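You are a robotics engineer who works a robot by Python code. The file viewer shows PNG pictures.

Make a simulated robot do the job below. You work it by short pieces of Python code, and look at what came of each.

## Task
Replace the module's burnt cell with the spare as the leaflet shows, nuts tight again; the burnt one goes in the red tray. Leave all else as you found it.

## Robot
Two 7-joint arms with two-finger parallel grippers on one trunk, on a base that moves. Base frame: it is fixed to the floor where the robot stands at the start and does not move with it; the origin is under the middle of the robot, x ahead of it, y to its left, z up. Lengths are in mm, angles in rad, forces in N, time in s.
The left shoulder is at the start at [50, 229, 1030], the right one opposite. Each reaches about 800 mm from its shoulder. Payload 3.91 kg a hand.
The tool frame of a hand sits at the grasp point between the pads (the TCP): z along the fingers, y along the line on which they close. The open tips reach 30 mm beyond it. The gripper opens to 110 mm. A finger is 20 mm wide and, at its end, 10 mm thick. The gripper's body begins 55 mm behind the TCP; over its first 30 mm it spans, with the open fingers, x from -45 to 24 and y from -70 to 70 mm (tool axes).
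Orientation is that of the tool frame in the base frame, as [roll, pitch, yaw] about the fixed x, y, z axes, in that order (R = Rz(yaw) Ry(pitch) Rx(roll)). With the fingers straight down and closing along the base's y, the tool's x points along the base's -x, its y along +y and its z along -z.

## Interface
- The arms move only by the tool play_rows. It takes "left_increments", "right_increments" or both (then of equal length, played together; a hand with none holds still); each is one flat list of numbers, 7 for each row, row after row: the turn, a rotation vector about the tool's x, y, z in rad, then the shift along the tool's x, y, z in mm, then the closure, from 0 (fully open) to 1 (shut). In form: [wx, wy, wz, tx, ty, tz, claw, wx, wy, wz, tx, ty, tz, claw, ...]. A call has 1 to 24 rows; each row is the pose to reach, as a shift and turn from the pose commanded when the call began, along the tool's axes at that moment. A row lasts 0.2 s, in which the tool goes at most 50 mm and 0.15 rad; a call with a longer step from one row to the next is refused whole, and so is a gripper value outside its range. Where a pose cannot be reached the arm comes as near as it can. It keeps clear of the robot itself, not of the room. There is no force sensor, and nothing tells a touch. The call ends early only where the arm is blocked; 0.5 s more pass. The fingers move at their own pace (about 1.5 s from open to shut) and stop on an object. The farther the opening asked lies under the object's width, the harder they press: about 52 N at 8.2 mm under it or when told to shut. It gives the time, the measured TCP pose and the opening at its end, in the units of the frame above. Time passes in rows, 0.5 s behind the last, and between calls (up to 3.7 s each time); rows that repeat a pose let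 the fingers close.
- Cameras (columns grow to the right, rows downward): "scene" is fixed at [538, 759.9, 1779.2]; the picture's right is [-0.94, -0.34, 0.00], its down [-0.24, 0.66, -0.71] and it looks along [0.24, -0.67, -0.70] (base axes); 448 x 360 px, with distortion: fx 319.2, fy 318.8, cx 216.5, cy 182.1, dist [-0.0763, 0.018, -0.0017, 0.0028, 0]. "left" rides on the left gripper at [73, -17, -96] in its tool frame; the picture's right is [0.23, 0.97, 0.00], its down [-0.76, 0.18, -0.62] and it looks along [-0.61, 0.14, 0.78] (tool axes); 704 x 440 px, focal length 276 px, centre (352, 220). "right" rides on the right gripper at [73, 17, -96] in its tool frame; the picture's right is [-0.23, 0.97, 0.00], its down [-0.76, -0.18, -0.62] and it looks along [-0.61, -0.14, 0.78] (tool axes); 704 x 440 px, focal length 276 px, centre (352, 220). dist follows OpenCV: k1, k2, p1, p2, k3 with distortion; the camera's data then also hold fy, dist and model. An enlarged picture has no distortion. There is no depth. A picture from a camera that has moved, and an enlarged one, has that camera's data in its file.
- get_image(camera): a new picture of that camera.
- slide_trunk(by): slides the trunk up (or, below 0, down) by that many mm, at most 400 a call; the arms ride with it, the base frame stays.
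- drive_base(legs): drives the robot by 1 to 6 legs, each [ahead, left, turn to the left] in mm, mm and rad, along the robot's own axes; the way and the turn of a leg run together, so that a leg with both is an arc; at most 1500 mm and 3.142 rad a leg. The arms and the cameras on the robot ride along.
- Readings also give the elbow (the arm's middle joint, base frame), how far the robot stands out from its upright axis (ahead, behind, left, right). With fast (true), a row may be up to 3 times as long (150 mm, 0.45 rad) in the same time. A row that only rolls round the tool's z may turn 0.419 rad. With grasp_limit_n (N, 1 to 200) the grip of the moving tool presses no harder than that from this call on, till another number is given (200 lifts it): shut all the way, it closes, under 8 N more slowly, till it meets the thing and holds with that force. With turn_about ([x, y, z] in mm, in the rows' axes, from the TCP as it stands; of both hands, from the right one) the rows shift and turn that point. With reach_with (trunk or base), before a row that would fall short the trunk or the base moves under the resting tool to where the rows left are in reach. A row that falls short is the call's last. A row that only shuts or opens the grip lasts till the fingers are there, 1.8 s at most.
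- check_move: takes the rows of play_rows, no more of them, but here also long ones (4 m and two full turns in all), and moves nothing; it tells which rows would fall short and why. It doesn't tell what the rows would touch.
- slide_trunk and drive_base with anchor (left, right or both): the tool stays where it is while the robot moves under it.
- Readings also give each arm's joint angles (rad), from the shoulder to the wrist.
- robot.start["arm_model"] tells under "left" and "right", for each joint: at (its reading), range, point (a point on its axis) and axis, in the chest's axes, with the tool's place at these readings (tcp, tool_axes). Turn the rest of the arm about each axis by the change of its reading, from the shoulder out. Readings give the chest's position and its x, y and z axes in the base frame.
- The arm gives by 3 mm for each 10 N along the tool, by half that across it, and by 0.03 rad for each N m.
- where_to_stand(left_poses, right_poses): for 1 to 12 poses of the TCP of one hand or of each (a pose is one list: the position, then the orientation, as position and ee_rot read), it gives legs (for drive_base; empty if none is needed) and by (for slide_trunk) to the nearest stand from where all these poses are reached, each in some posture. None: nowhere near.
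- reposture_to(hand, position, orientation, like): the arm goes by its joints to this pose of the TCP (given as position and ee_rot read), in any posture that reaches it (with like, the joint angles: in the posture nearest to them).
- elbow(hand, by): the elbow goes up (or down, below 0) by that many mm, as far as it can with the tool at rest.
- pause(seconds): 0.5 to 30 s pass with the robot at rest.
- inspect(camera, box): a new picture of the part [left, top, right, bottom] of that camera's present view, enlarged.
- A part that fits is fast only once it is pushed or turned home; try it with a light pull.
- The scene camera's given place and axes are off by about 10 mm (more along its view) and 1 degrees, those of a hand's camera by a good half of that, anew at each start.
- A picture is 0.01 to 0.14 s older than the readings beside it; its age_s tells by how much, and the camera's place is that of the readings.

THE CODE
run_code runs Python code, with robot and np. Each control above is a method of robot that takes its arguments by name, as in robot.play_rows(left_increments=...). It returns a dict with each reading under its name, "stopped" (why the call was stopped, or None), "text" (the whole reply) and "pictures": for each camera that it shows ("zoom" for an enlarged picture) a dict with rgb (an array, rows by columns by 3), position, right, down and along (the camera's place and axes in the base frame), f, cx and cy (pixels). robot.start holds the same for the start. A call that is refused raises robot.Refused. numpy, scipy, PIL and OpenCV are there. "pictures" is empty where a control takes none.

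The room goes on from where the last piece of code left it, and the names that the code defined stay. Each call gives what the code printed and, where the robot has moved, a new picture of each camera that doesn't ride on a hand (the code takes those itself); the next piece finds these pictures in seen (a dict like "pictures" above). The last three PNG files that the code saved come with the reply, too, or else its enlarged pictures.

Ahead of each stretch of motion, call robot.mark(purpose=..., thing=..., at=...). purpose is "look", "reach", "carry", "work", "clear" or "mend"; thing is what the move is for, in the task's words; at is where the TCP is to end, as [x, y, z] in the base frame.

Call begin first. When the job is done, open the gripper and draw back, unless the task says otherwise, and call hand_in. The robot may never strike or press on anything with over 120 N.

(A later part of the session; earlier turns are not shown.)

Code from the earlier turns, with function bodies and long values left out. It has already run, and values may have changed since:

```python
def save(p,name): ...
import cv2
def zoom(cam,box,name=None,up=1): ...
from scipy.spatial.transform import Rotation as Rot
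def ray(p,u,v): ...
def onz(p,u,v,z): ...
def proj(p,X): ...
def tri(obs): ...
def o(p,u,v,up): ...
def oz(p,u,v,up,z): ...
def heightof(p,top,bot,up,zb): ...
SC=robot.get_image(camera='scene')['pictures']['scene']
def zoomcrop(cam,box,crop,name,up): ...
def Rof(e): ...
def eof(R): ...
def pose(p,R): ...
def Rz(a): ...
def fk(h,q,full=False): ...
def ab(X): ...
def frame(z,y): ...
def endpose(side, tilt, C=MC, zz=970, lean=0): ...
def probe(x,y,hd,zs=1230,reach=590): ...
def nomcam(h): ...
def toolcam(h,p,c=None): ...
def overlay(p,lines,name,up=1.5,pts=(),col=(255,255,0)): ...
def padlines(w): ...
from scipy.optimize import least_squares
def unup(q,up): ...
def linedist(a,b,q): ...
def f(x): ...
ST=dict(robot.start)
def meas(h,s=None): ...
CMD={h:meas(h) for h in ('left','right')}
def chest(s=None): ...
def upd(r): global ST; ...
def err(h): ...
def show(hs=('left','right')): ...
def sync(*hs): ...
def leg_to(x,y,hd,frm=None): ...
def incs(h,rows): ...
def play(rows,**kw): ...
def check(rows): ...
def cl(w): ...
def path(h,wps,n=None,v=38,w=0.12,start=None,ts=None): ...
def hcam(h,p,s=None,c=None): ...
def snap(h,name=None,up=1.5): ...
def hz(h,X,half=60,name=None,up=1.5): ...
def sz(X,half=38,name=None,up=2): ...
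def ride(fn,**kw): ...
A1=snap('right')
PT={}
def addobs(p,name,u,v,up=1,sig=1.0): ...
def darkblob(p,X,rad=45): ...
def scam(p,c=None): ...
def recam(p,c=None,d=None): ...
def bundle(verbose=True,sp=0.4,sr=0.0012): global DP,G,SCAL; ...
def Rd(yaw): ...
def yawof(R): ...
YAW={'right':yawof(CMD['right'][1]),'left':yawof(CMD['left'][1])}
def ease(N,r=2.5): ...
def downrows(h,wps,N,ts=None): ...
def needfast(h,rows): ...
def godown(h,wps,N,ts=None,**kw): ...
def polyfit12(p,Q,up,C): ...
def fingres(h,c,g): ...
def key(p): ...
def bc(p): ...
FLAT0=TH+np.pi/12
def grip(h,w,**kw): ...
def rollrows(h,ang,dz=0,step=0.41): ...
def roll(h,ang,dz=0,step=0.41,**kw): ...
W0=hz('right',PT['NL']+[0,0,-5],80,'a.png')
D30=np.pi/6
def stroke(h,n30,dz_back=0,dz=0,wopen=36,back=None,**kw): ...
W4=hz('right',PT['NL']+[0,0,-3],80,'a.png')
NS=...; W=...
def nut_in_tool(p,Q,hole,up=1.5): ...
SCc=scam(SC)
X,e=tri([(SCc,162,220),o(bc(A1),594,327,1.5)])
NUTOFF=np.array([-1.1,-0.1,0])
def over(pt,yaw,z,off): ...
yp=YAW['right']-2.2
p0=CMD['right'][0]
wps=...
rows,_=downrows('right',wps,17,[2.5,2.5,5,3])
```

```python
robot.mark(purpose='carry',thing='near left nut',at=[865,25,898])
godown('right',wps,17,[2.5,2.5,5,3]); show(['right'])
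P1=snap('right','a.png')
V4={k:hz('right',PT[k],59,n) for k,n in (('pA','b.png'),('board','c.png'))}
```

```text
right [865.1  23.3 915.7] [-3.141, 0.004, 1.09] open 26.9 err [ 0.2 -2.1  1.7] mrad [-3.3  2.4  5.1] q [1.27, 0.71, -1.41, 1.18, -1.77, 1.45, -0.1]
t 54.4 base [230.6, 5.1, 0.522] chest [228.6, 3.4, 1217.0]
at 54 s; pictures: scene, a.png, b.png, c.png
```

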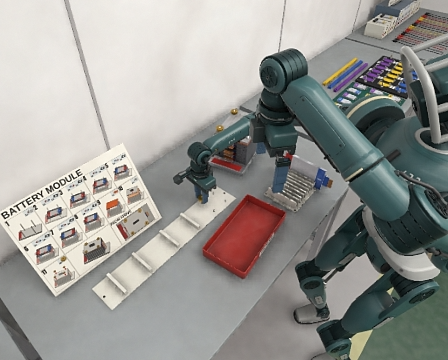

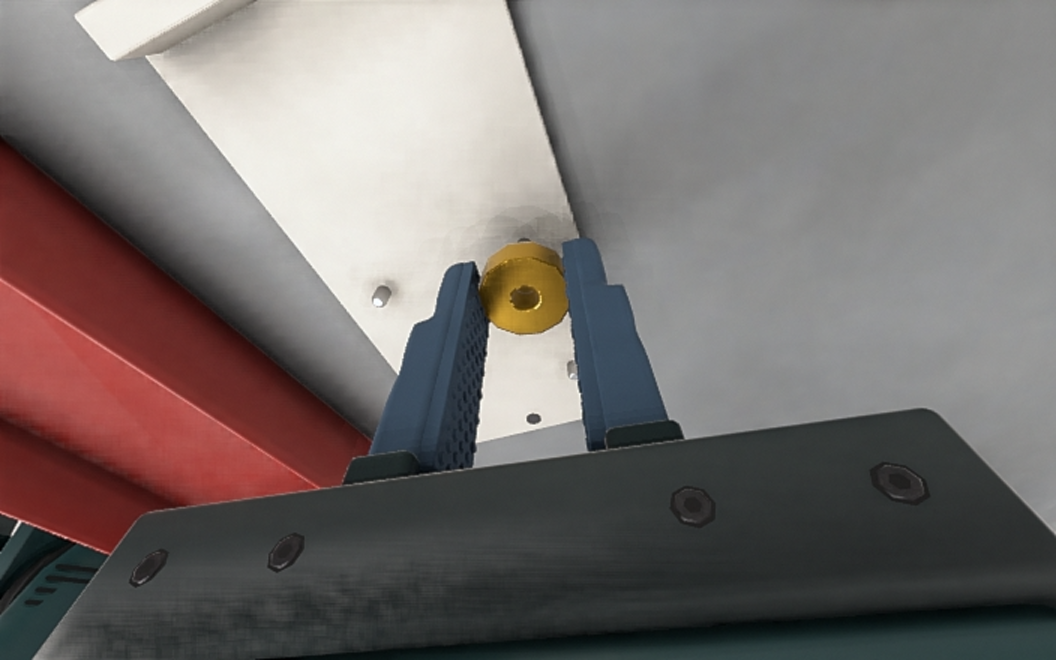

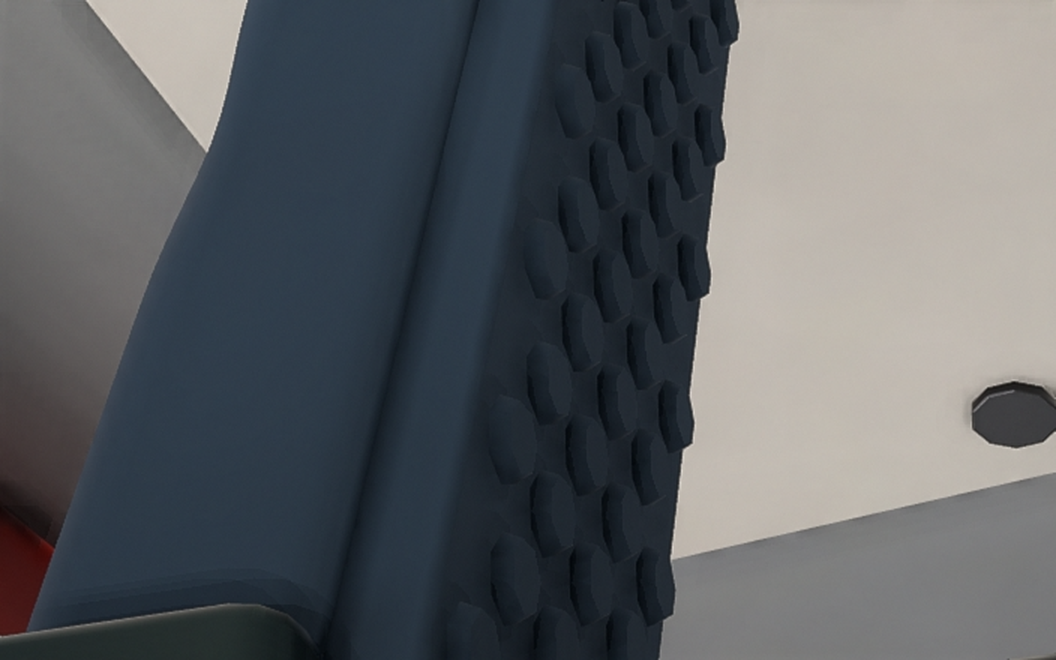

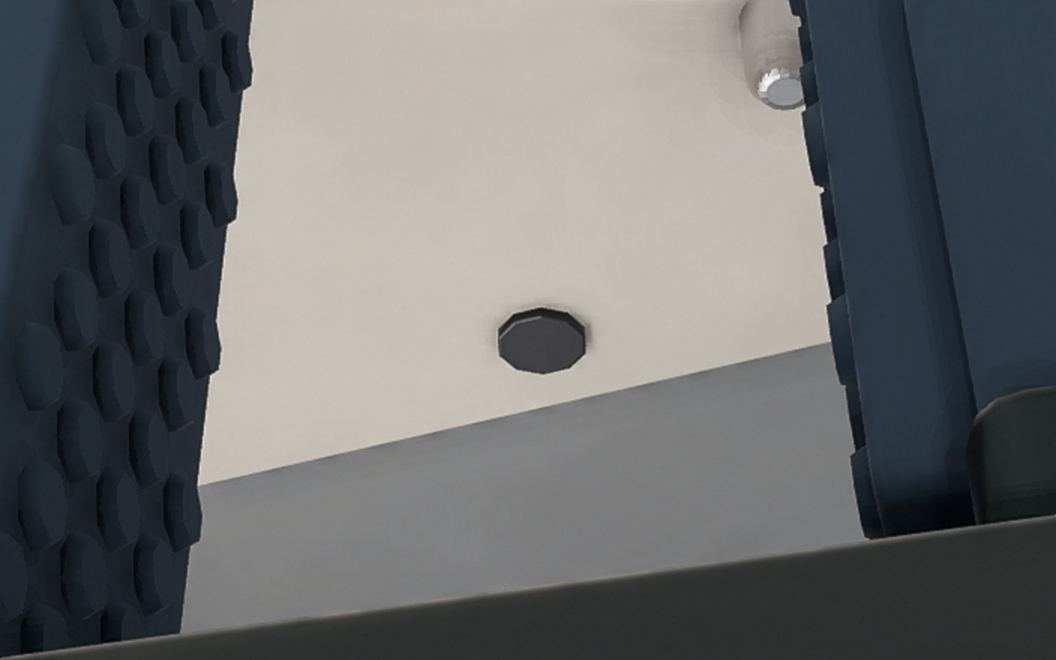

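```python
print(ST['right_elbow'])
addobs(V4['board'],'board',542,342,1.5,1.2); addobs(V4['board'],'pB',785,93,1.5,1)
V4['pC']=hz('right',PT['pC'],59,'a.png'); V4['pD']=hz('right',PT['pD']+[0,0,15],59,'b.png')
print((proj(V4['pC'],PT['pC'])+.5)*1.5-.5)
sz([790,-150,980],70,'c.png')
```

```text
[687.1, -212.2, 1144.8]
[528.  330.4]
at 54 s; pictures: a.png, b.png, c.png
```

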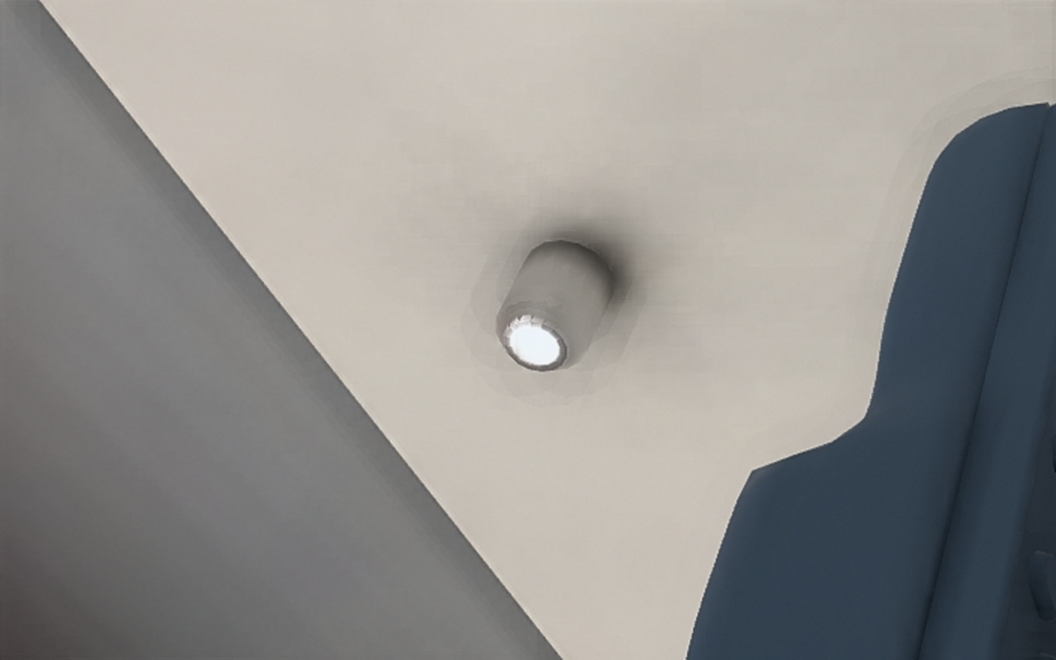

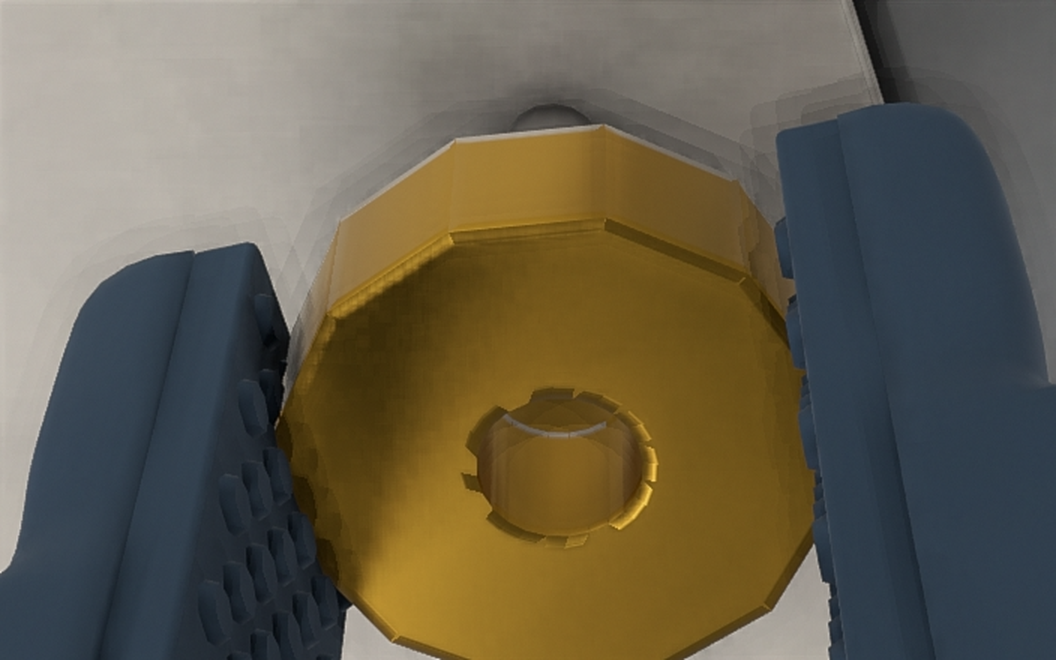

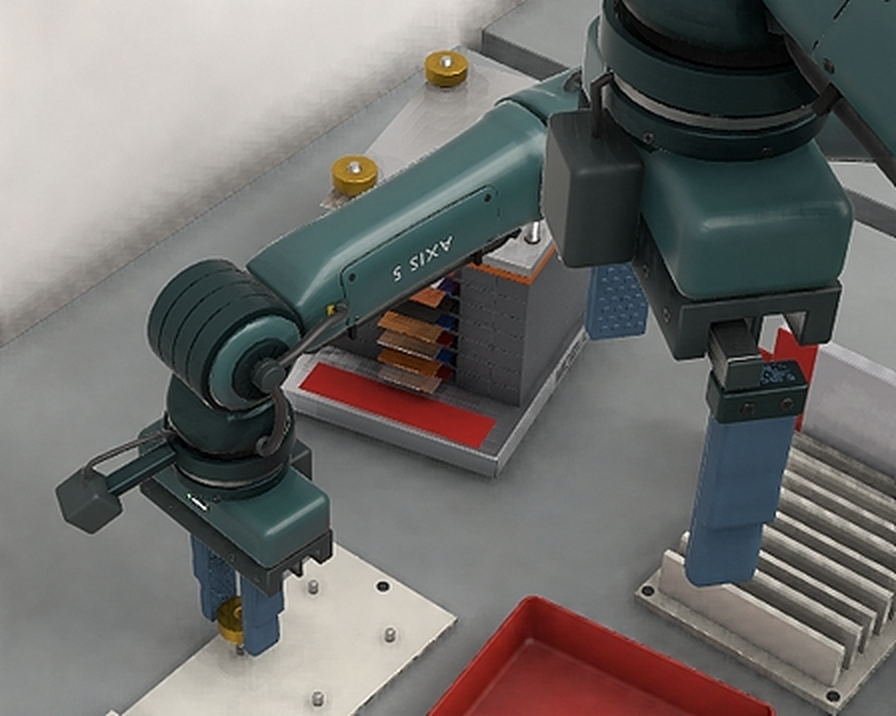

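```python
addobs(V4['pC'],'pC',534,344,1.5,1)
bundle()
def truepose(p):
    d=DP.get(key(p),np.zeros(6)); return p['X']+d[:3],Rot.from_rotvec(d[3:]).as_matrix()@p['R']
X,R=truepose(V4['pC']); pt=R.T@(PT['pD']-X); print('peg in tool',pt,X)
print(nut_in_tool(V4['pD'],[(606,218),(451,232),(324,315),(746,276),(772,608),(392,641)],(561,464)))
t=toolcam('right',V4['pD']); print('peg foot front',oz(t,552,104,1.5,pt[2]+8), 'peg C foot',heightof(bc(V4['pC']),(534,344),(566,279),1.5,863))
```

```text
L [-6.5921  0.7879  9.8888  0.0121 -0.0019  0.0034] 
R [-3.0096  0.4168  7.6137  0.0003 -0.0028 -0.0006] +- [0.357  0.1926 1.0724 0.0008 0.0011 0.0011] 
G [ 0.8882 -0.8119 -0.2197] S [  4.5089 -12.7881 -18.008    0.0007  -0.0002   0.0057] cost 63.639731765633385 87
FL [ 897.4 -266.  1011.6] [0.6 0.4 1.1]
FR [ 881.  -405.5 1010.3] [0.6 1.  1.5]
NL [ 774.9 -251.  1011.5] [0.3 0.3 1.1]
NR [ 758.1 -390.3 1010.8] [0.9 1.3 2. ]
board [803.2 -54.3 864.9] [0.3 0.3 1.2]
cFL [ 912.  -239.7  994. ] [0.6 0.4 1.2]
cNL [ 767.7 -222.2  993.9] [0.3 0.3 1.1]
pA [785.8 -15.6 872.1] [0.4 0.4 1.3]
pB [841.8 -36.9 872.2] [0.3 0.3 1.1]
pC [808.6  45.4 872.3] [0.4 0.3 1.1]
pD [864.5  23.9 872. ] [0.4 0.5 1.2]
rackFL [ 650.9 -101.6  869. ] [0.3 0.3 1.1]
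rackFR [ 565.  -329.8  868.2] [0.4 0.4 1.2]
rackNL [531.  -56.2 870.4] [0.6 0.5 1.6]
rackNR [ 444.1 -284.7  870.1] [0.8 0.4 1.7]
peg in tool [ 0.4 -0.3 43.2] [864.7  23.5 915.2]
(array([-1.5,  0. , 19.2]), array([-0.1, -0.1,  0.1, -0.2,  0.1,  0.2,  0.2,  0.1]))
peg foot front [ 3.4  0.6 51.2] peg C foot (array([807.3,  45. , 863. ]), array([807.3,  45. , 870.7]))
at 54 s; pictures: none, as the robot has not moved
```

```python
p0,R0=CMD['right']; d=R0@np.array([1.8,0.1,0]); y=YAW['right']
godown('right',[(p0+d+[0,0,-4],y,0),(p0+d+[0,0,-16.5],y,0)],5,[2,3]); show(['right'])
W=hz('right',PT['pD']+[0,0,5],70,'a.png')
sz(PT['pD'],38,'b.png')
```

```text
right [865.9  26.5 898.4] [-3.141, 0.006, 1.09] open 26.9 err [ 0.1 -0.5  0.9] mrad [-5.   3.3  5.1] q [1.24, 0.68, -1.42, 1.14, -1.78, 1.42, -0.11]
t 55.6 base [230.6, 5.1, 0.522] chest [228.6, 3.4, 1217.0]
at 56 s; pictures: scene, a.png, b.png
```

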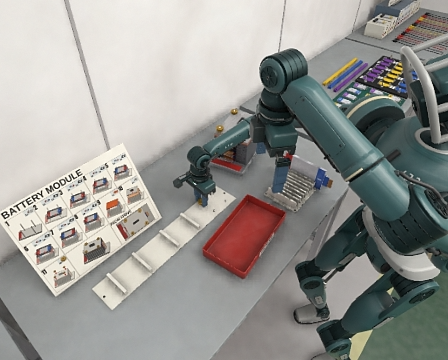

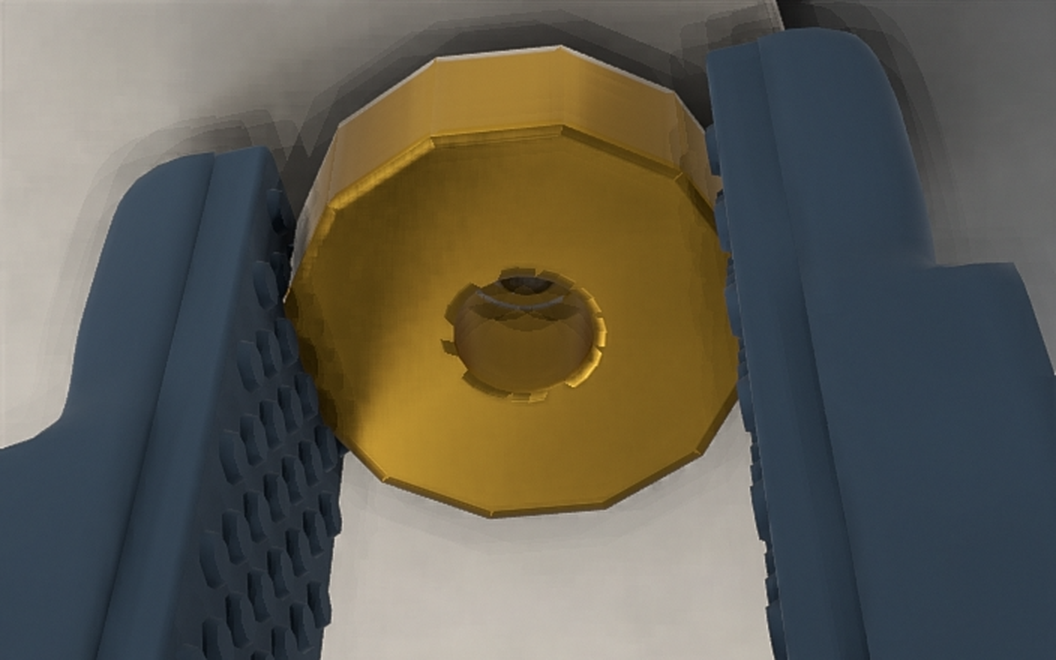

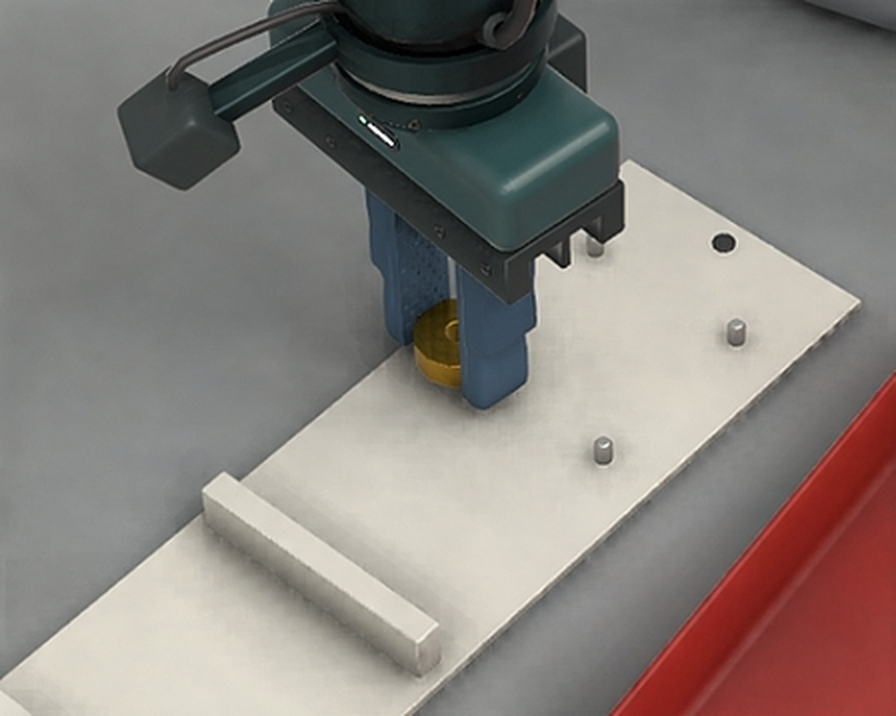

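```python
def goldmask(p):
    hsv=cv2.cvtColor(cv2.GaussianBlur(p['rgb'],(0,0),0.7),cv2.COLOR_RGB2HSV).astype(int)
    m=((hsv[...,0]>=14)&(hsv[...,0]<=32)&(hsv[...,1]>85)&(hsv[...,2]>35)).astype(np.uint8)
    m=cv2.morphologyEx(m,cv2.MORPH_OPEN,np.ones((3,3),np.uint8))
    n,lab,stt,cen=cv2.connectedComponentsWithStats(m)
    i=1+np.argmax(stt[1:,4]); return lab==i
def prism(x,r=14.9):
    a=x[3]+np.arange(12)*D30; P=np.c_[x[0]+r*np.cos(a),x[1]+r*np.sin(a),np.full(12,x[2])]
    return np.r_[P,P+[0,0,10]]
def fitnut(h='right',closed=False,z0=19.,name=None,zs=3.):
    X,R=meas(h); p=hz(h,X+R@[0,0,z0+4],72); t=toolcam(h,p)
    m=goldmask(p); yy,xx=np.nonzero(m); Q=np.c_[xx,yy].astype(float)
    ang=np.deg2rad(np.arange(0,360,4.))
    if closed: ang=ang[np.abs(np.sin(ang+0.2*(1 if h=='right' else -1)))>0.6]
    Dn=np.c_[np.cos(ang),np.sin(ang)]; sup=(Q@Dn.T).max(0)+0.5
    best=None
    for ph in (0,0.17,0.35):
        s=least_squares(lambda x:np.r_[(proj(t,prism(x))@Dn.T).max(0)-sup,(x[2]-z0)/zs*2],[0,0,z0,ph],loss='soft_l1',f_scale=1.)
        if best is None or s.cost<best.cost: best=s
    x=best.x
    if name: P=prism(x); overlay(t,[np.r_[P[:12],P[:1]],np.r_[P[12:],P[12:13]]],name,col=(0,255,255))
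    return x,float(np.sqrt(np.mean(best.fun**2))),p
print(fitnut(closed=True,name='a.png')[:2])
PEG={'pD':dict(cmd=CMD['right'][0].copy(),yaw=YAW['right'],meas=meas('right')[0])}
robot.mark(purpose='clear',thing='near left nut',at=[866,26,960])
grip('right',42)
print(fitnut(name='b.png')[:2])
YS=FLAT0-11*D30
def to_rod(k,zg=1027.,N=17,w=44,ys=None):
    ys=YS if ys is None else ys
    p0=CMD['right'][0]; y=YAW['right']; c=PT[k][:2]; dy=ys-y
    mid=np.r_[0.45*p0[:2]+0.55*c,1075]; mid[1]=max(mid[1],-150)
    wps=[(p0+[0,0,35],y,w),(mid,y+0.55*dy,w),(np.r_[c,1068],y+0.92*dy,w),(np.r_[c,zg],ys,w)]
    ts=[2,5.5,2+np.linalg.norm(mid[:2]-c)/60,2.5]
    return godown('right',wps,N,ts)
robot.mark(purpose='reach',thing='far left nut',at=[897,-266,1028])
to_rod('FL',N=18); show(['right']); print(ST['right_elbow'])
print(fitnut(name='c.png')[:2])
```

```text
(array([-1.6,  0. , 19. , -0.1]), 0.44618087762752096)
(array([-1.3, -0.3, 19.7,  0.4]), 1.31933884077414)
right [ 898.1 -266.9 1027. ] [-3.141, -0.001, -2.473] open 43.8 err [ 0.7 -0.9  0. ] mrad [-1.1  0.4  1.7] q [1.39, 1.31, -1.31, 1.23, -1.64, 1.63, 2.91]
t 60.2 base [230.6, 5.1, 0.522] chest [228.8, 3.9, 1213.3]
[617.0, -376.1, 1202.0]
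(array([-0.6,  0.5, 18.7, -0.3]), 1.5565229394660387)
at 60 s; pictures: scene, a.png, b.png, c.png
```

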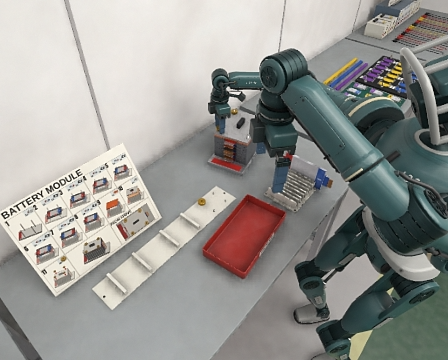

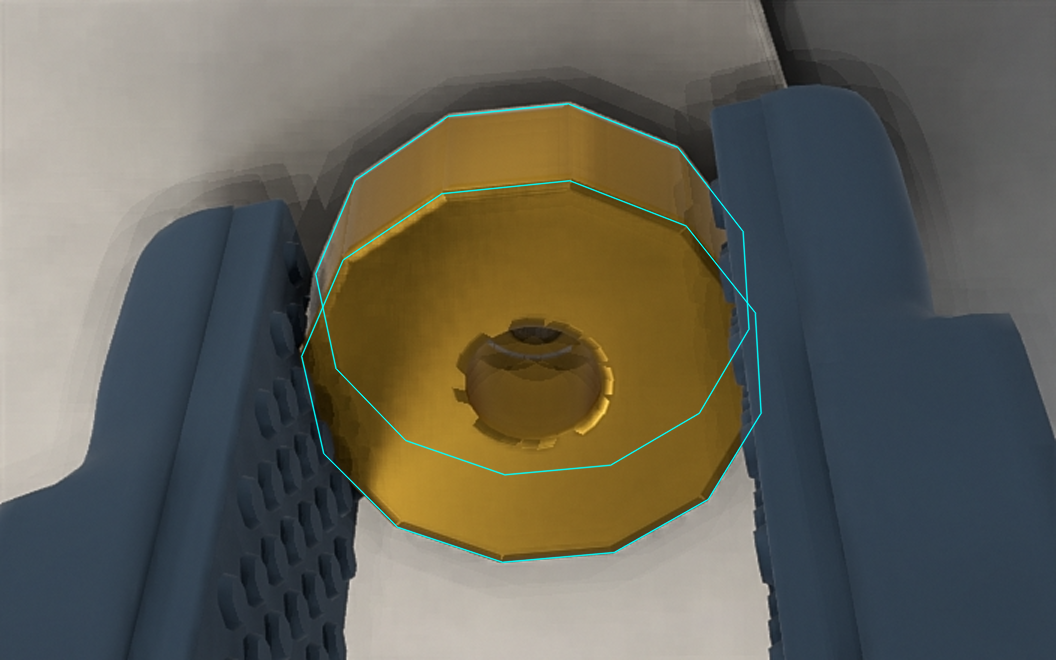

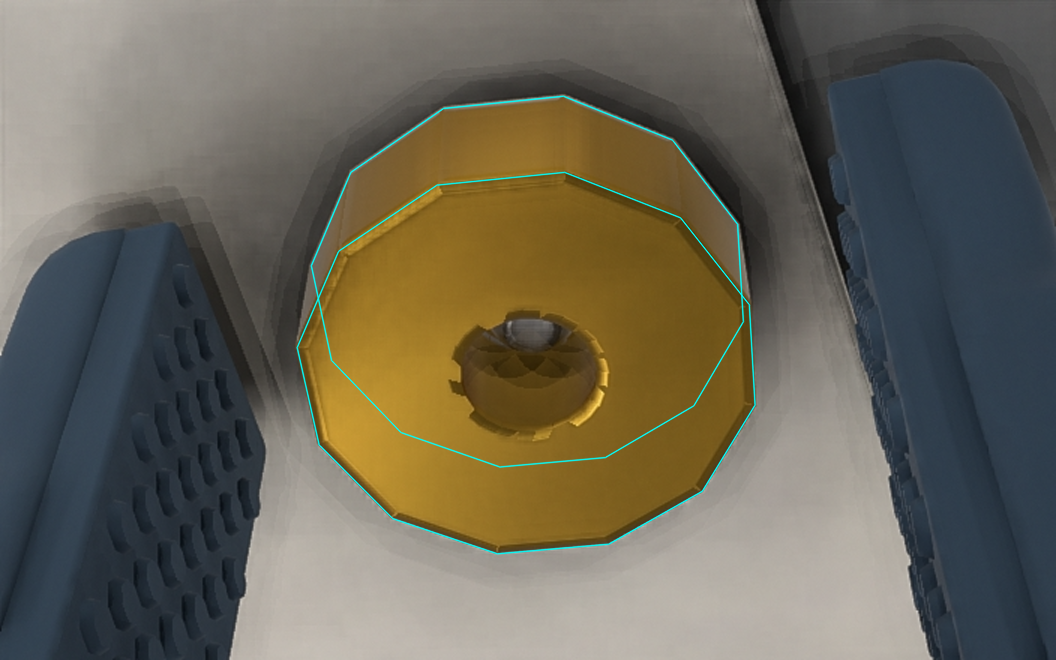

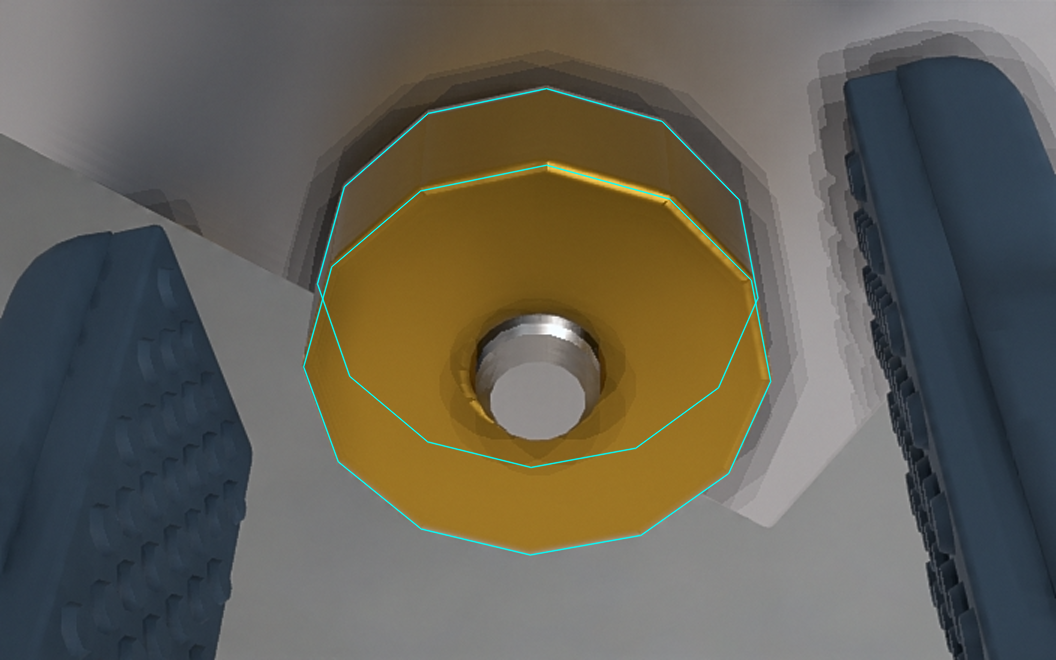

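```python
x,_,p=fitnut(); addobs(p,'FL',538,401,1.5,1)
def unscrew(k,h='right'):
    grip(h,0); print('open',ST[h+'_opening'])
    r=roll(h,11*D30,1.15); print('1',err(h),ST[h+'_opening'],ST[h+'_joint angles'][6])
    if r['stopped']: return
    for i in range(2,8):
        pull=2.5 if i>=4 else 0
        r=stroke(h,11,-2.5 if i>=5 else 0,1.15+pull)
        if r['stopped']: return
        if i>=4 and err(h)[0][2]>-0.5: break
    print('strokes',i)
robot.mark(purpose='work',thing='far left nut',at=[897,-266,1035])
unscrew('FL'); show(['right']); print(ST['right_elbow'],ST['stands out'])
print(fitnut(closed=True,name='a.png')[:2])
```

```text
open 28.8
1 (array([ 0.4, -0.4,  0.1]), array([0., 0., 0.])) 28.8 -2.848
t 73.0 z 1029.7 -> 1030.6 open 26.9 26.8 err [-0.5 -0.2  1.5] [-1.4 -0.7  1.3] rot [ 1.7  6.3 -0.7] q7 2.915 -2.847
t 81.1 z 1030.3 -> 1030.9 open 28.5 28.5 err [-0.9 -1.2  1. ] [ 0.3 -0.9  0.4] rot [-1.3  4.9  4.3] q7 2.916 -2.854
t 89.2 z 1030.8 -> 1031.6 open 28.5 28.5 err [ 0.5 -1.3  0.3] [-0.1 -0.6 -2.5] rot [-0.1  5.   2.3] q7 2.915 -2.848
t 97.1 z 1033.6 -> 1037.0 open 26.7 26.6 err [-1.  -1.4  2. ] [-0.3 -1.4  1.7] rot [0.9 5.2 2.3] q7 2.918 -2.852
strokes 5
right [ 897.1 -267.4 1037. ] [3.14, -0.005, -2.996] open 26.6 err [-0.3 -1.4  1.7] mrad [0.9 5.2 2.3] q [1.38, 1.3, -1.29, 1.23, -1.65, 1.66, -2.85]
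t 97.1 base [230.7, 5.1, 0.522] chest [229.2, 5.0, 1217.5]
[618.2, -375.9, 1204.0] [497.0, 295.0, 318.0, 628.0]
(array([-1. ,  0.1, 20. ,  0.1]), 1.115593012021226)
at 97 s; pictures: scene, a.png
```

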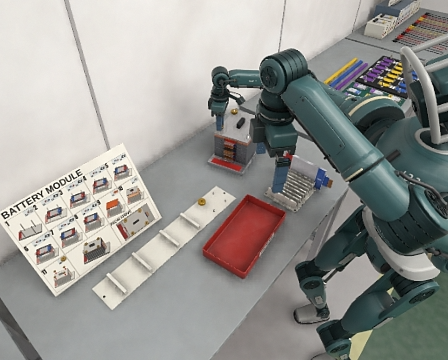

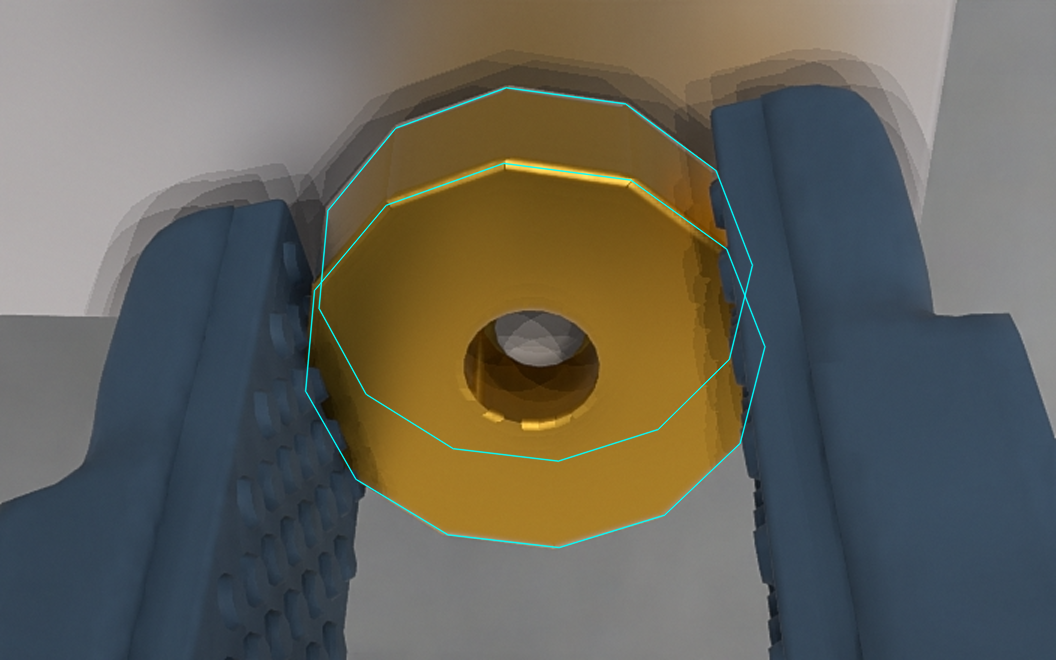

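```python
def to_peg(k,off,yp,zh=922,N=17):
    p0=CMD['right'][0]; y=YAW['right']; dy=yp-y; T=over(PT[k],yp,zh,off)
    f=(-165-p0[1])/(T[1]-p0[1]); mid=p0+(T-p0)*f; mid[2]=1075
    wps=[(p0+[0,0,22],y,0),(mid,y+0.3*dy,0),(T+[-3,-12,55],y+0.95*dy,0),(T,yp,0)]
    return godown('right',wps,N,[2.5,max(2.5,np.linalg.norm(mid-p0)/45),5,3])
x=fitnut(closed=True)[0]; off=np.r_[x[:2],0]; NZ=x[2]
robot.mark(purpose='carry',thing='far left nut',at=[809,45,899])
to_peg('pC',off,YAW['right']-2.2); show(['right']); print(ST['right_elbow'])
def pegview(k,name):
    p=hz('right',PT[k]+[0,0,3],72); X,R=meas('right'); c=PT[k]
    a=np.linspace(0,2*np.pi,25); ring=lambda z,r:np.c_[c[0]+r*np.cos(a),c[1]+r*np.sin(a),np.full(25,z)]
    overlay(p,[ring(c[2]-8,3)],name,col=(255,0,0)); print('peg in tool by readings',R.T@(c-X)); return p
Pv=pegview('pC','a.png'); print(fitnut(closed=True)[:2])
```

```text
right [809.9  46.  923.1] [3.141, 0.003, 1.085] open 26.6 err [ 0.8 -0.4  1.1] mrad [-2.9  0.9  0.1] q [1.25, 0.74, -1.4, 1.43, -1.8, 1.49, 0.11]
t 100.8 base [230.6, 5.1, 0.522] chest [229.7, 3.1, 1215.7]
[682.0, -220.6, 1144.5]
peg in tool by readings [-1.  -0.9 50.8]
(array([-1.2, -0. , 20.2,  0.1]), 1.0648758975647499)
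at 101 s; pictures: scene, a.png
```

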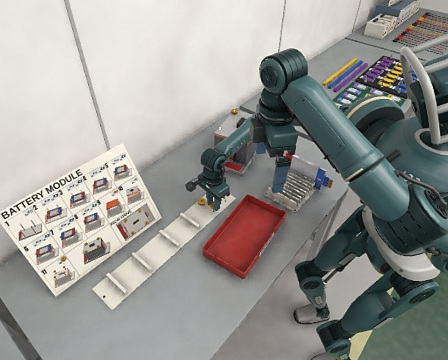

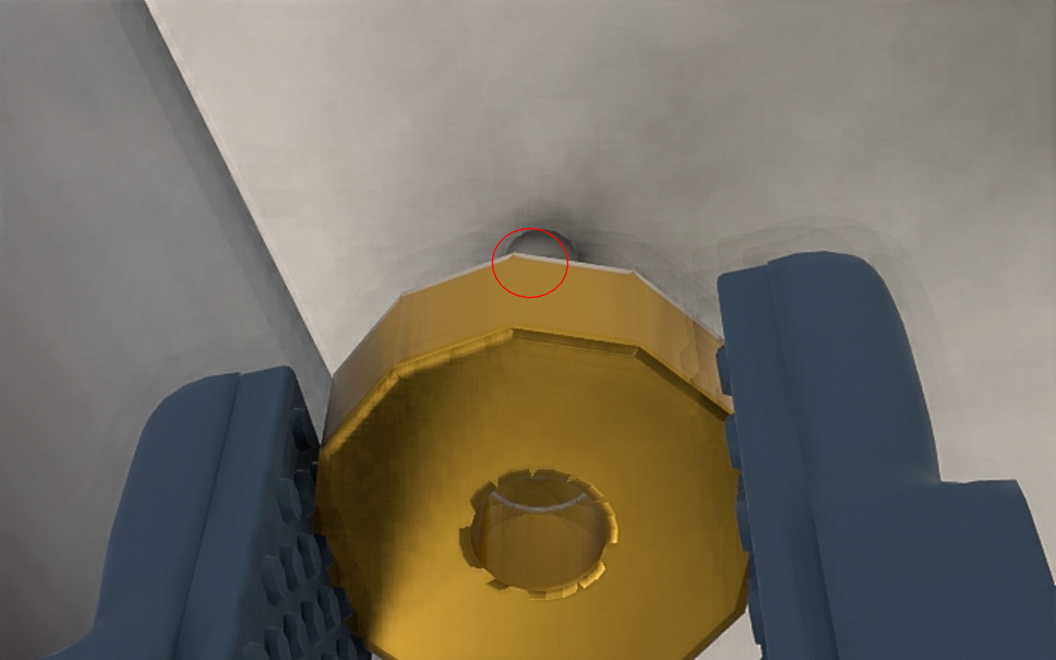

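```python
def setpeg(k,dtool,nz):
    p0,R0=CMD['right']; d=R0@np.array([dtool[0],dtool[1],0]); y=YAW['right']; dz=878.7+nz-meas('right')[0][2]
    godown('right',[(p0+d+[0,0,-8],y,0),(p0+d+[0,0,dz],y,0)],6,[2,4]); show(['right'])
    x=fitnut(closed=True,name='a.png')[0]; print(x)
    PEG[k]=dict(cmd=CMD['right'][0].copy(),yaw=YAW['right'],meas=meas('right')[0])
    return err('right')[0][2]<2.6 and abs(x[2]-nz)<1.5
if setpeg('pC',(0,0),20.2):
    robot.mark(purpose='clear',thing='far left nut',at=[809,45,935])
    grip('right',42); print(fitnut(name='b.png')[:2])
    robot.mark(purpose='reach',thing='near right nut',at=[758,-390,1028])
    to_rod('NR',N=20,ys=YS-D30); show(['right']); print(ST['right_elbow'])
    x,e,p=fitnut(name='c.png'); print(x,e)
```

```text
right [810.1  47.1 898.7] [3.14, 0.002, 1.085] open 26.6 err [1.  0.7 0.9] mrad [-2.5 -0.5  0.1] q [1.21, 0.72, -1.41, 1.4, -1.82, 1.44, 0.1]
t 102.2 base [230.7, 5.1, 0.522] chest [229.7, 3.0, 1215.7]
[-1.1  0.1 20.   0.1]
(array([-1.2,  0. , 20.1,  0.1]), 1.1276388198357428)
Traceback (most recent call last):
  File "code40", line 12, in <module>
    to_rod('NR',N=20,ys=YS-D30); show(['right']); print(ST['right_elbow'])
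    ~~~~~~^^^^^^^^^^^^^^^^^^^^^
  File "code37", line 36, in to_rod
    return godown('right',wps,N,ts)
  File "code21", line 22, in godown
    r=play({h:rows},**kw); YAW[h]=y; return r
  File "code18", line 46, in play
    r=robot.play_rows(**{h+'_increments':incs(h,v) for h,v in part.items()},**kw); upd(r)
Refused: row 7 steps farther than a row can; nothing moved
at 103 s; pictures: scene, a.png, b.png
```

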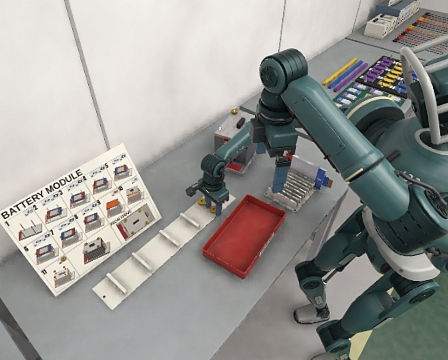

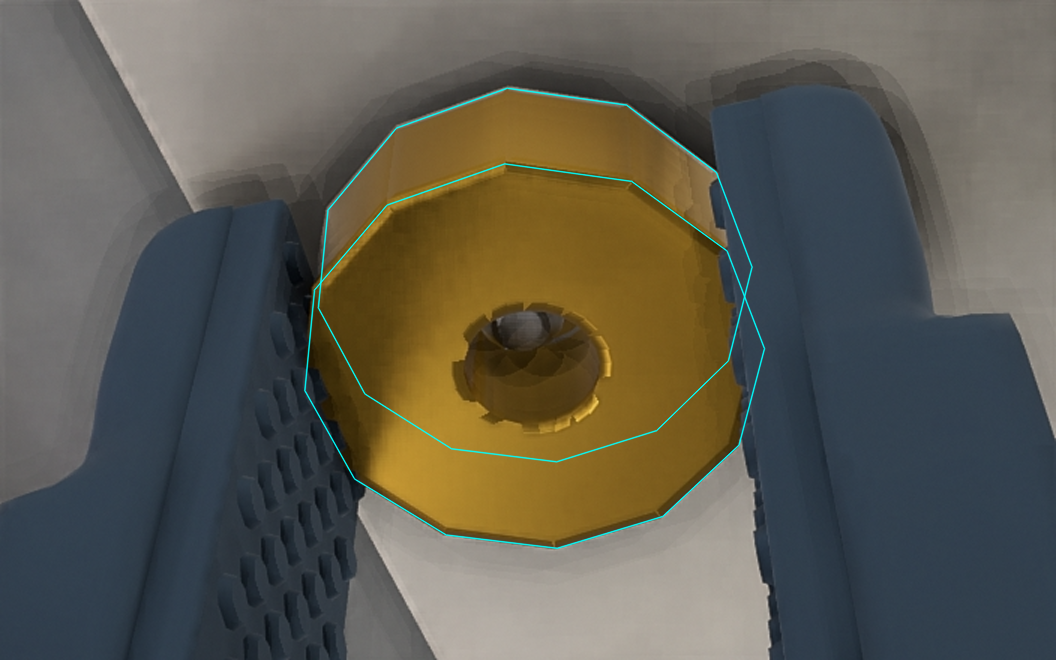

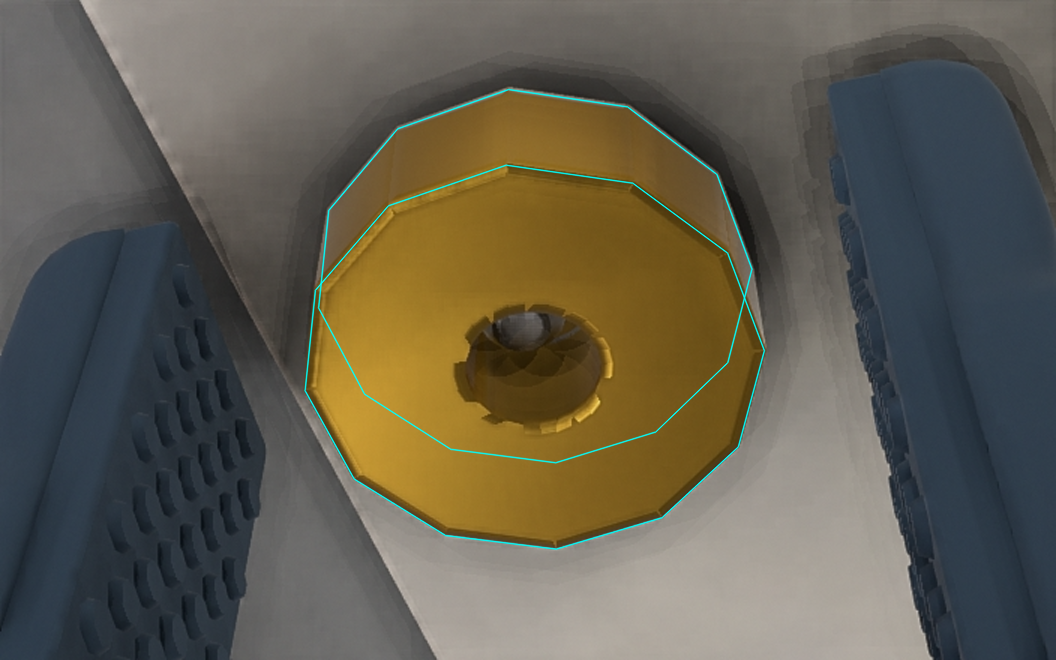

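```python
def maxstep(h,rows):
    al=[CMD[h]+(0,)]+rows
    return max(np.linalg.norm(al[i+1][0]-al[i][0]) for i in range(len(rows))),max(Rot.from_matrix(al[i][1].T@al[i+1][1]).magnitude() for i in range(len(rows)))
def godown(h,wps,N,ts=None,vmax=70,wmax=0.40,**kw):
    while True:
        rows,y=downrows(h,wps,N,ts); a,b=maxstep(h,rows)
        if a<vmax and b<wmax: break
        N+=1
    if needfast(h,rows): kw['fast']=True
    r=play({h:rows},**kw); YAW[h]=y; return r
to_rod('NR',N=20,ys=-5.72); show(['right']); print(ST['right_elbow'])
x,e,p=fitnut(name='c.png'); print(x,e)
```

```text
right [ 756.6 -392.7 1027.6] [3.141, -0.002, -2.579] open 43.3 err [-1.5 -2.4  0.6] mrad [-0.6  2.  -0.6] q [1.29, 1.9, -1.38, 1.7, -1.49, 1.49, 2.9]
t 107.9 base [230.6, 5.1, 0.522] chest [229.7, 3.1, 1215.7]
[467.5, -466.3, 1243.1]
[-1.6  1.4 18.9  0.2] 1.7575673850946882
at 108 s; pictures: scene, c.png
```

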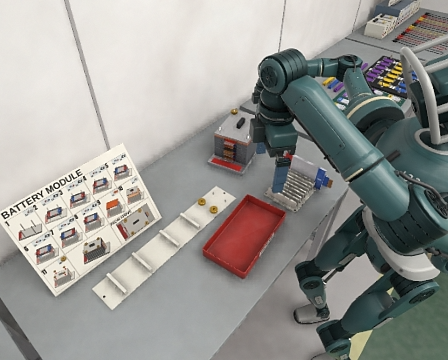

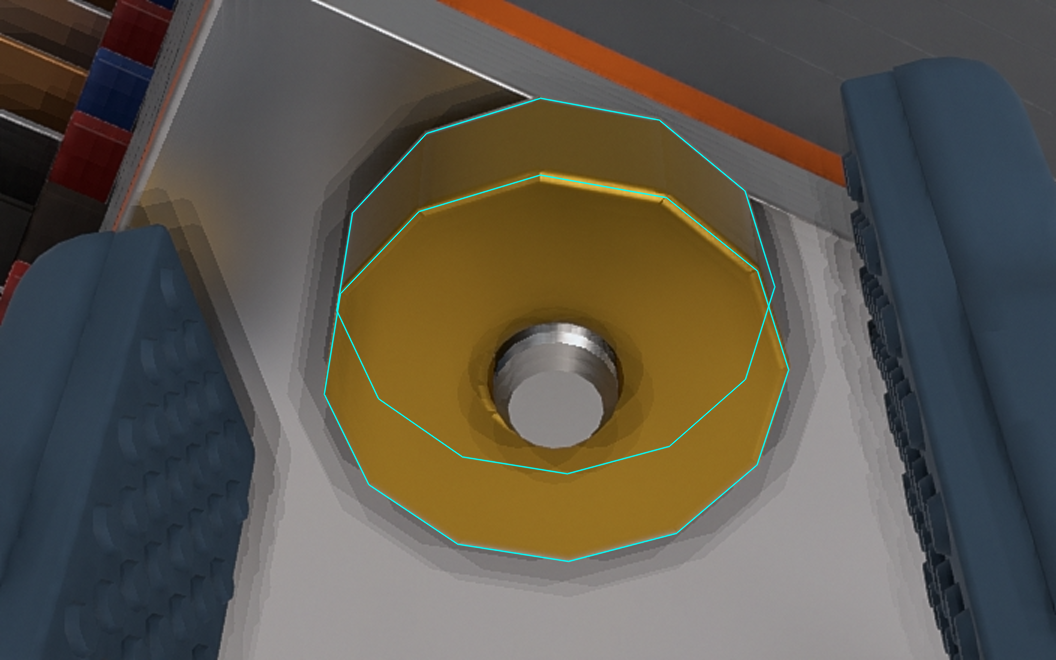

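```python
addobs(p,'NR',556,410,1.5,1)
V5=hz('right',[800,-450,975],110,'b.png')
godown('right',[(CMD['right'][0]+[0.2,1.3,0],YAW['right'],36)],1)
robot.mark(purpose='work',thing='near right nut',at=[757,-390,1036])
unscrew('NR'); show(['right']); print(ST['right_elbow'],ST['stands out'])
print(fitnut(closed=True,name='a.png')[:2])
```

```text
open 28.5
1 (array([ 0.4, -2.1,  1.6]), array([-0.,  0.,  0.])) 28.5 -2.85
t 121.0 z 1029.4 -> 1030.4 open 26.9 26.9 err [ 0.1 -2.4  1.2] [-0.7 -1.5  1.1] rot [-4.6 -0.2  4. ] q7 2.906 -2.848
t 129.1 z 1032.2 -> 1031.7 open 28.6 28.6 err [-1.1 -0.3  2.9] [ 1.  -1.3  1.2] rot [-1.3 -6.1  2. ] q7 2.915 -2.848
t 137.4 z 1031.0 -> 1031.7 open 28.6 28.6 err [0.6 1.1 0.5] [ 1.  -0.6 -2.4] rot [-1.6 -0.1  1. ] q7 2.916 -2.848
t 145.3 z 1032.9 -> 1037.2 open 26.9 26.8 err [-0.2 -0.1  1.3] [-0.2 -0.7  1.9] rot [-2.6 -1.1 -1. ] q7 2.913 -2.847
strokes 5
right [ 758.1 -389.7 1037.2] [-3.139, 0.001, -3.103] open 26.8 err [-0.2 -0.7  1.9] mrad [-2.6 -1.1 -1. ] q [1.47, 1.89, -1.49, 1.7, -1.54, 1.54, -2.85]
t 145.3 base [230.6, 5.1, 0.522] chest [229.8, 4.6, 1225.7]
[469.1, -469.2, 1236.2] [497.0, 295.0, 322.0, 666.0]
(array([ 0.5,  0.1, 20.2,  0.6]), 0.9156407509562885)
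at 145 s; pictures: scene, b.png, a.png
```

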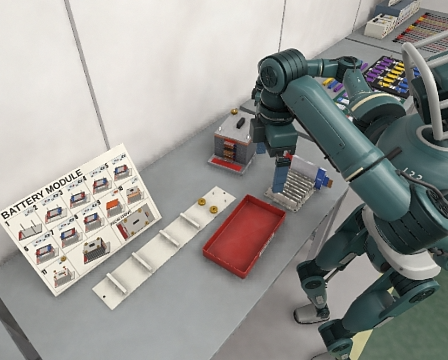

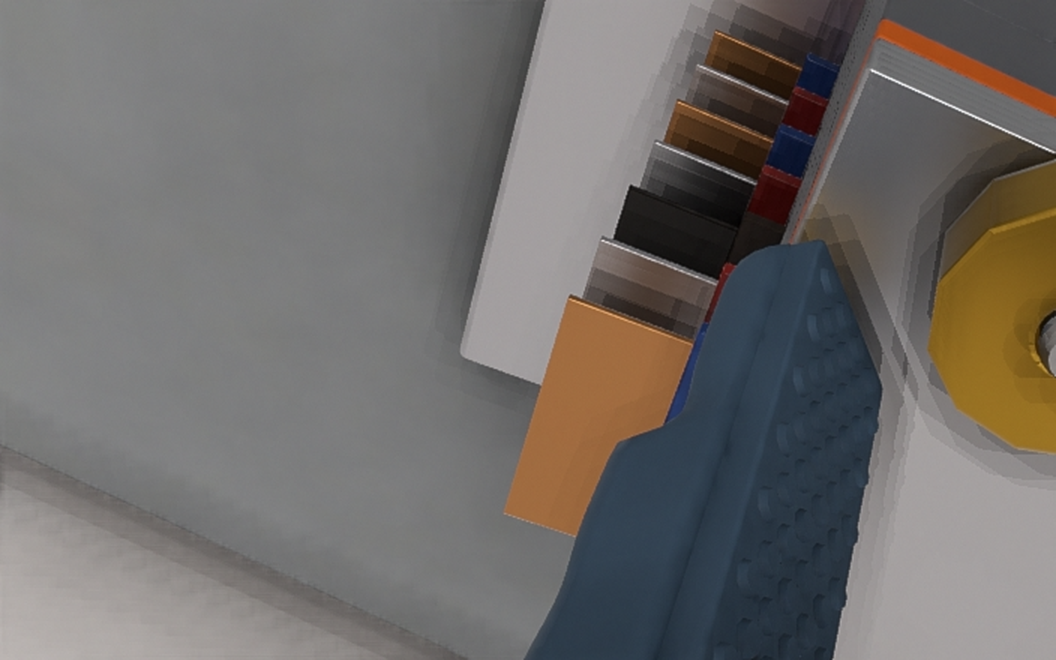

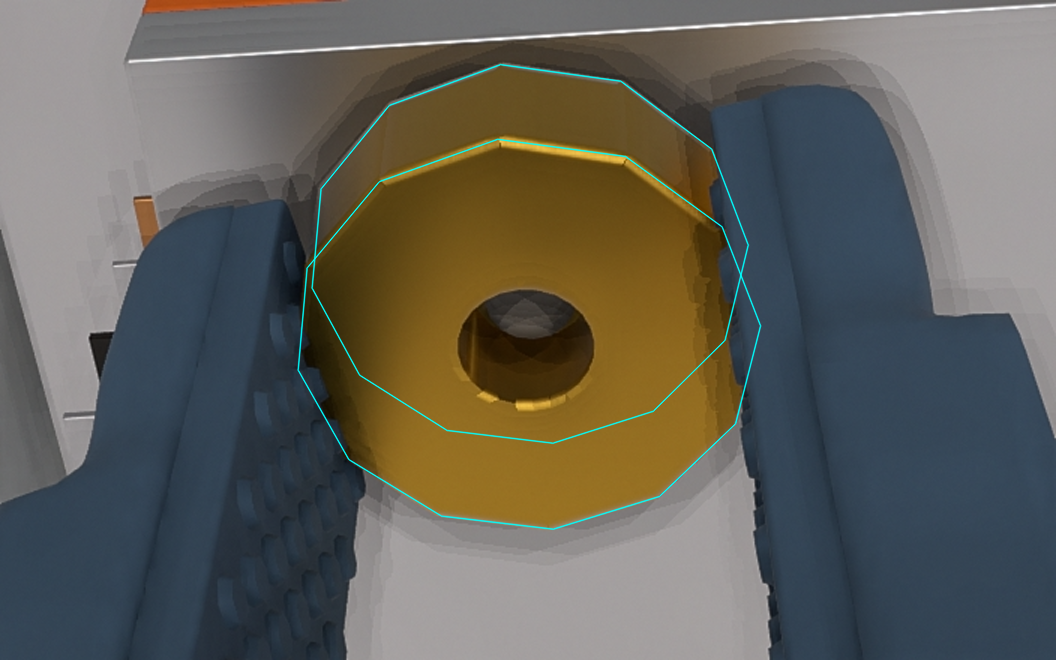

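```python
x=fitnut(closed=True)[0]; off=np.r_[x[:2],0]; NZ=x[2]
robot.mark(purpose='carry',thing='near right nut',at=[842,-37,899])
to_peg('pB',off,-2.3,N=19); show(['right']); print(ST['right_elbow'])
Pv=pegview('pB','a.png'); print(fitnut(closed=True)[:2])
```

```text
right [839.8 -38.2 923.6] [3.139, 0.002, 0.841] open 26.8 err [-1.6 -1.   1.6] mrad [-3.2 -0.6 -0.6] q [1.24, 0.93, -1.43, 1.43, -1.75, 1.42, 0.18]
t 149.5 base [230.6, 5.1, 0.522] chest [229.9, 4.6, 1225.5]
[669.8, -283.5, 1163.2]
peg in tool by readings [ 2.4  0.5 51.4]
(array([ 0.4,  0. , 20.2,  0.1]), 0.7635433608957305)
at 150 s; pictures: scene, a.png
```

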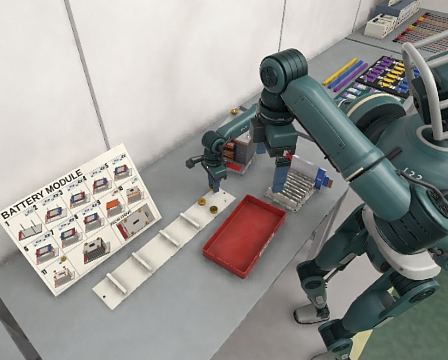

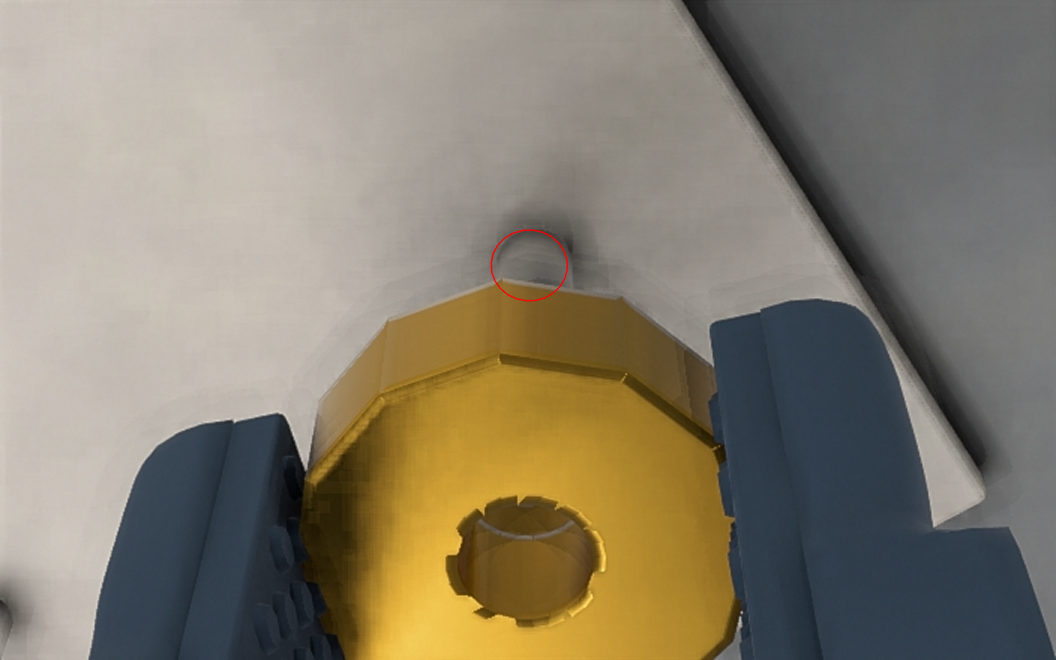

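```python
for q in [(0,445),(468,660)]: X=oz(V5,*q,1.5,861); print('table rear edge',X,ab(X))
print('FR',ab(PT['FR']))
ok=setpeg('pB',(1.5,0.7),20.2); print(ok)
```

```text
table rear edge [ 967.9 -598.2  861. ] [1119.8 -201.9]
table rear edge [1011.1 -484.6  861. ] [1118.4  -80.3]
FR [968.4 -54.4]
right [841.2 -37.6 898.3] [3.141, 0.0, 0.841] open 26.8 err [-1.7 -1.   1. ] mrad [-0.4 -0.4 -0.6] q [1.2, 0.91, -1.44, 1.39, -1.77, 1.37, 0.17]
t 151.1 base [230.6, 5.1, 0.522] chest [229.7, 4.6, 1225.5]
[ 0.4  0.  20.2  0.1]
True
at 151 s; pictures: scene, a.png
```

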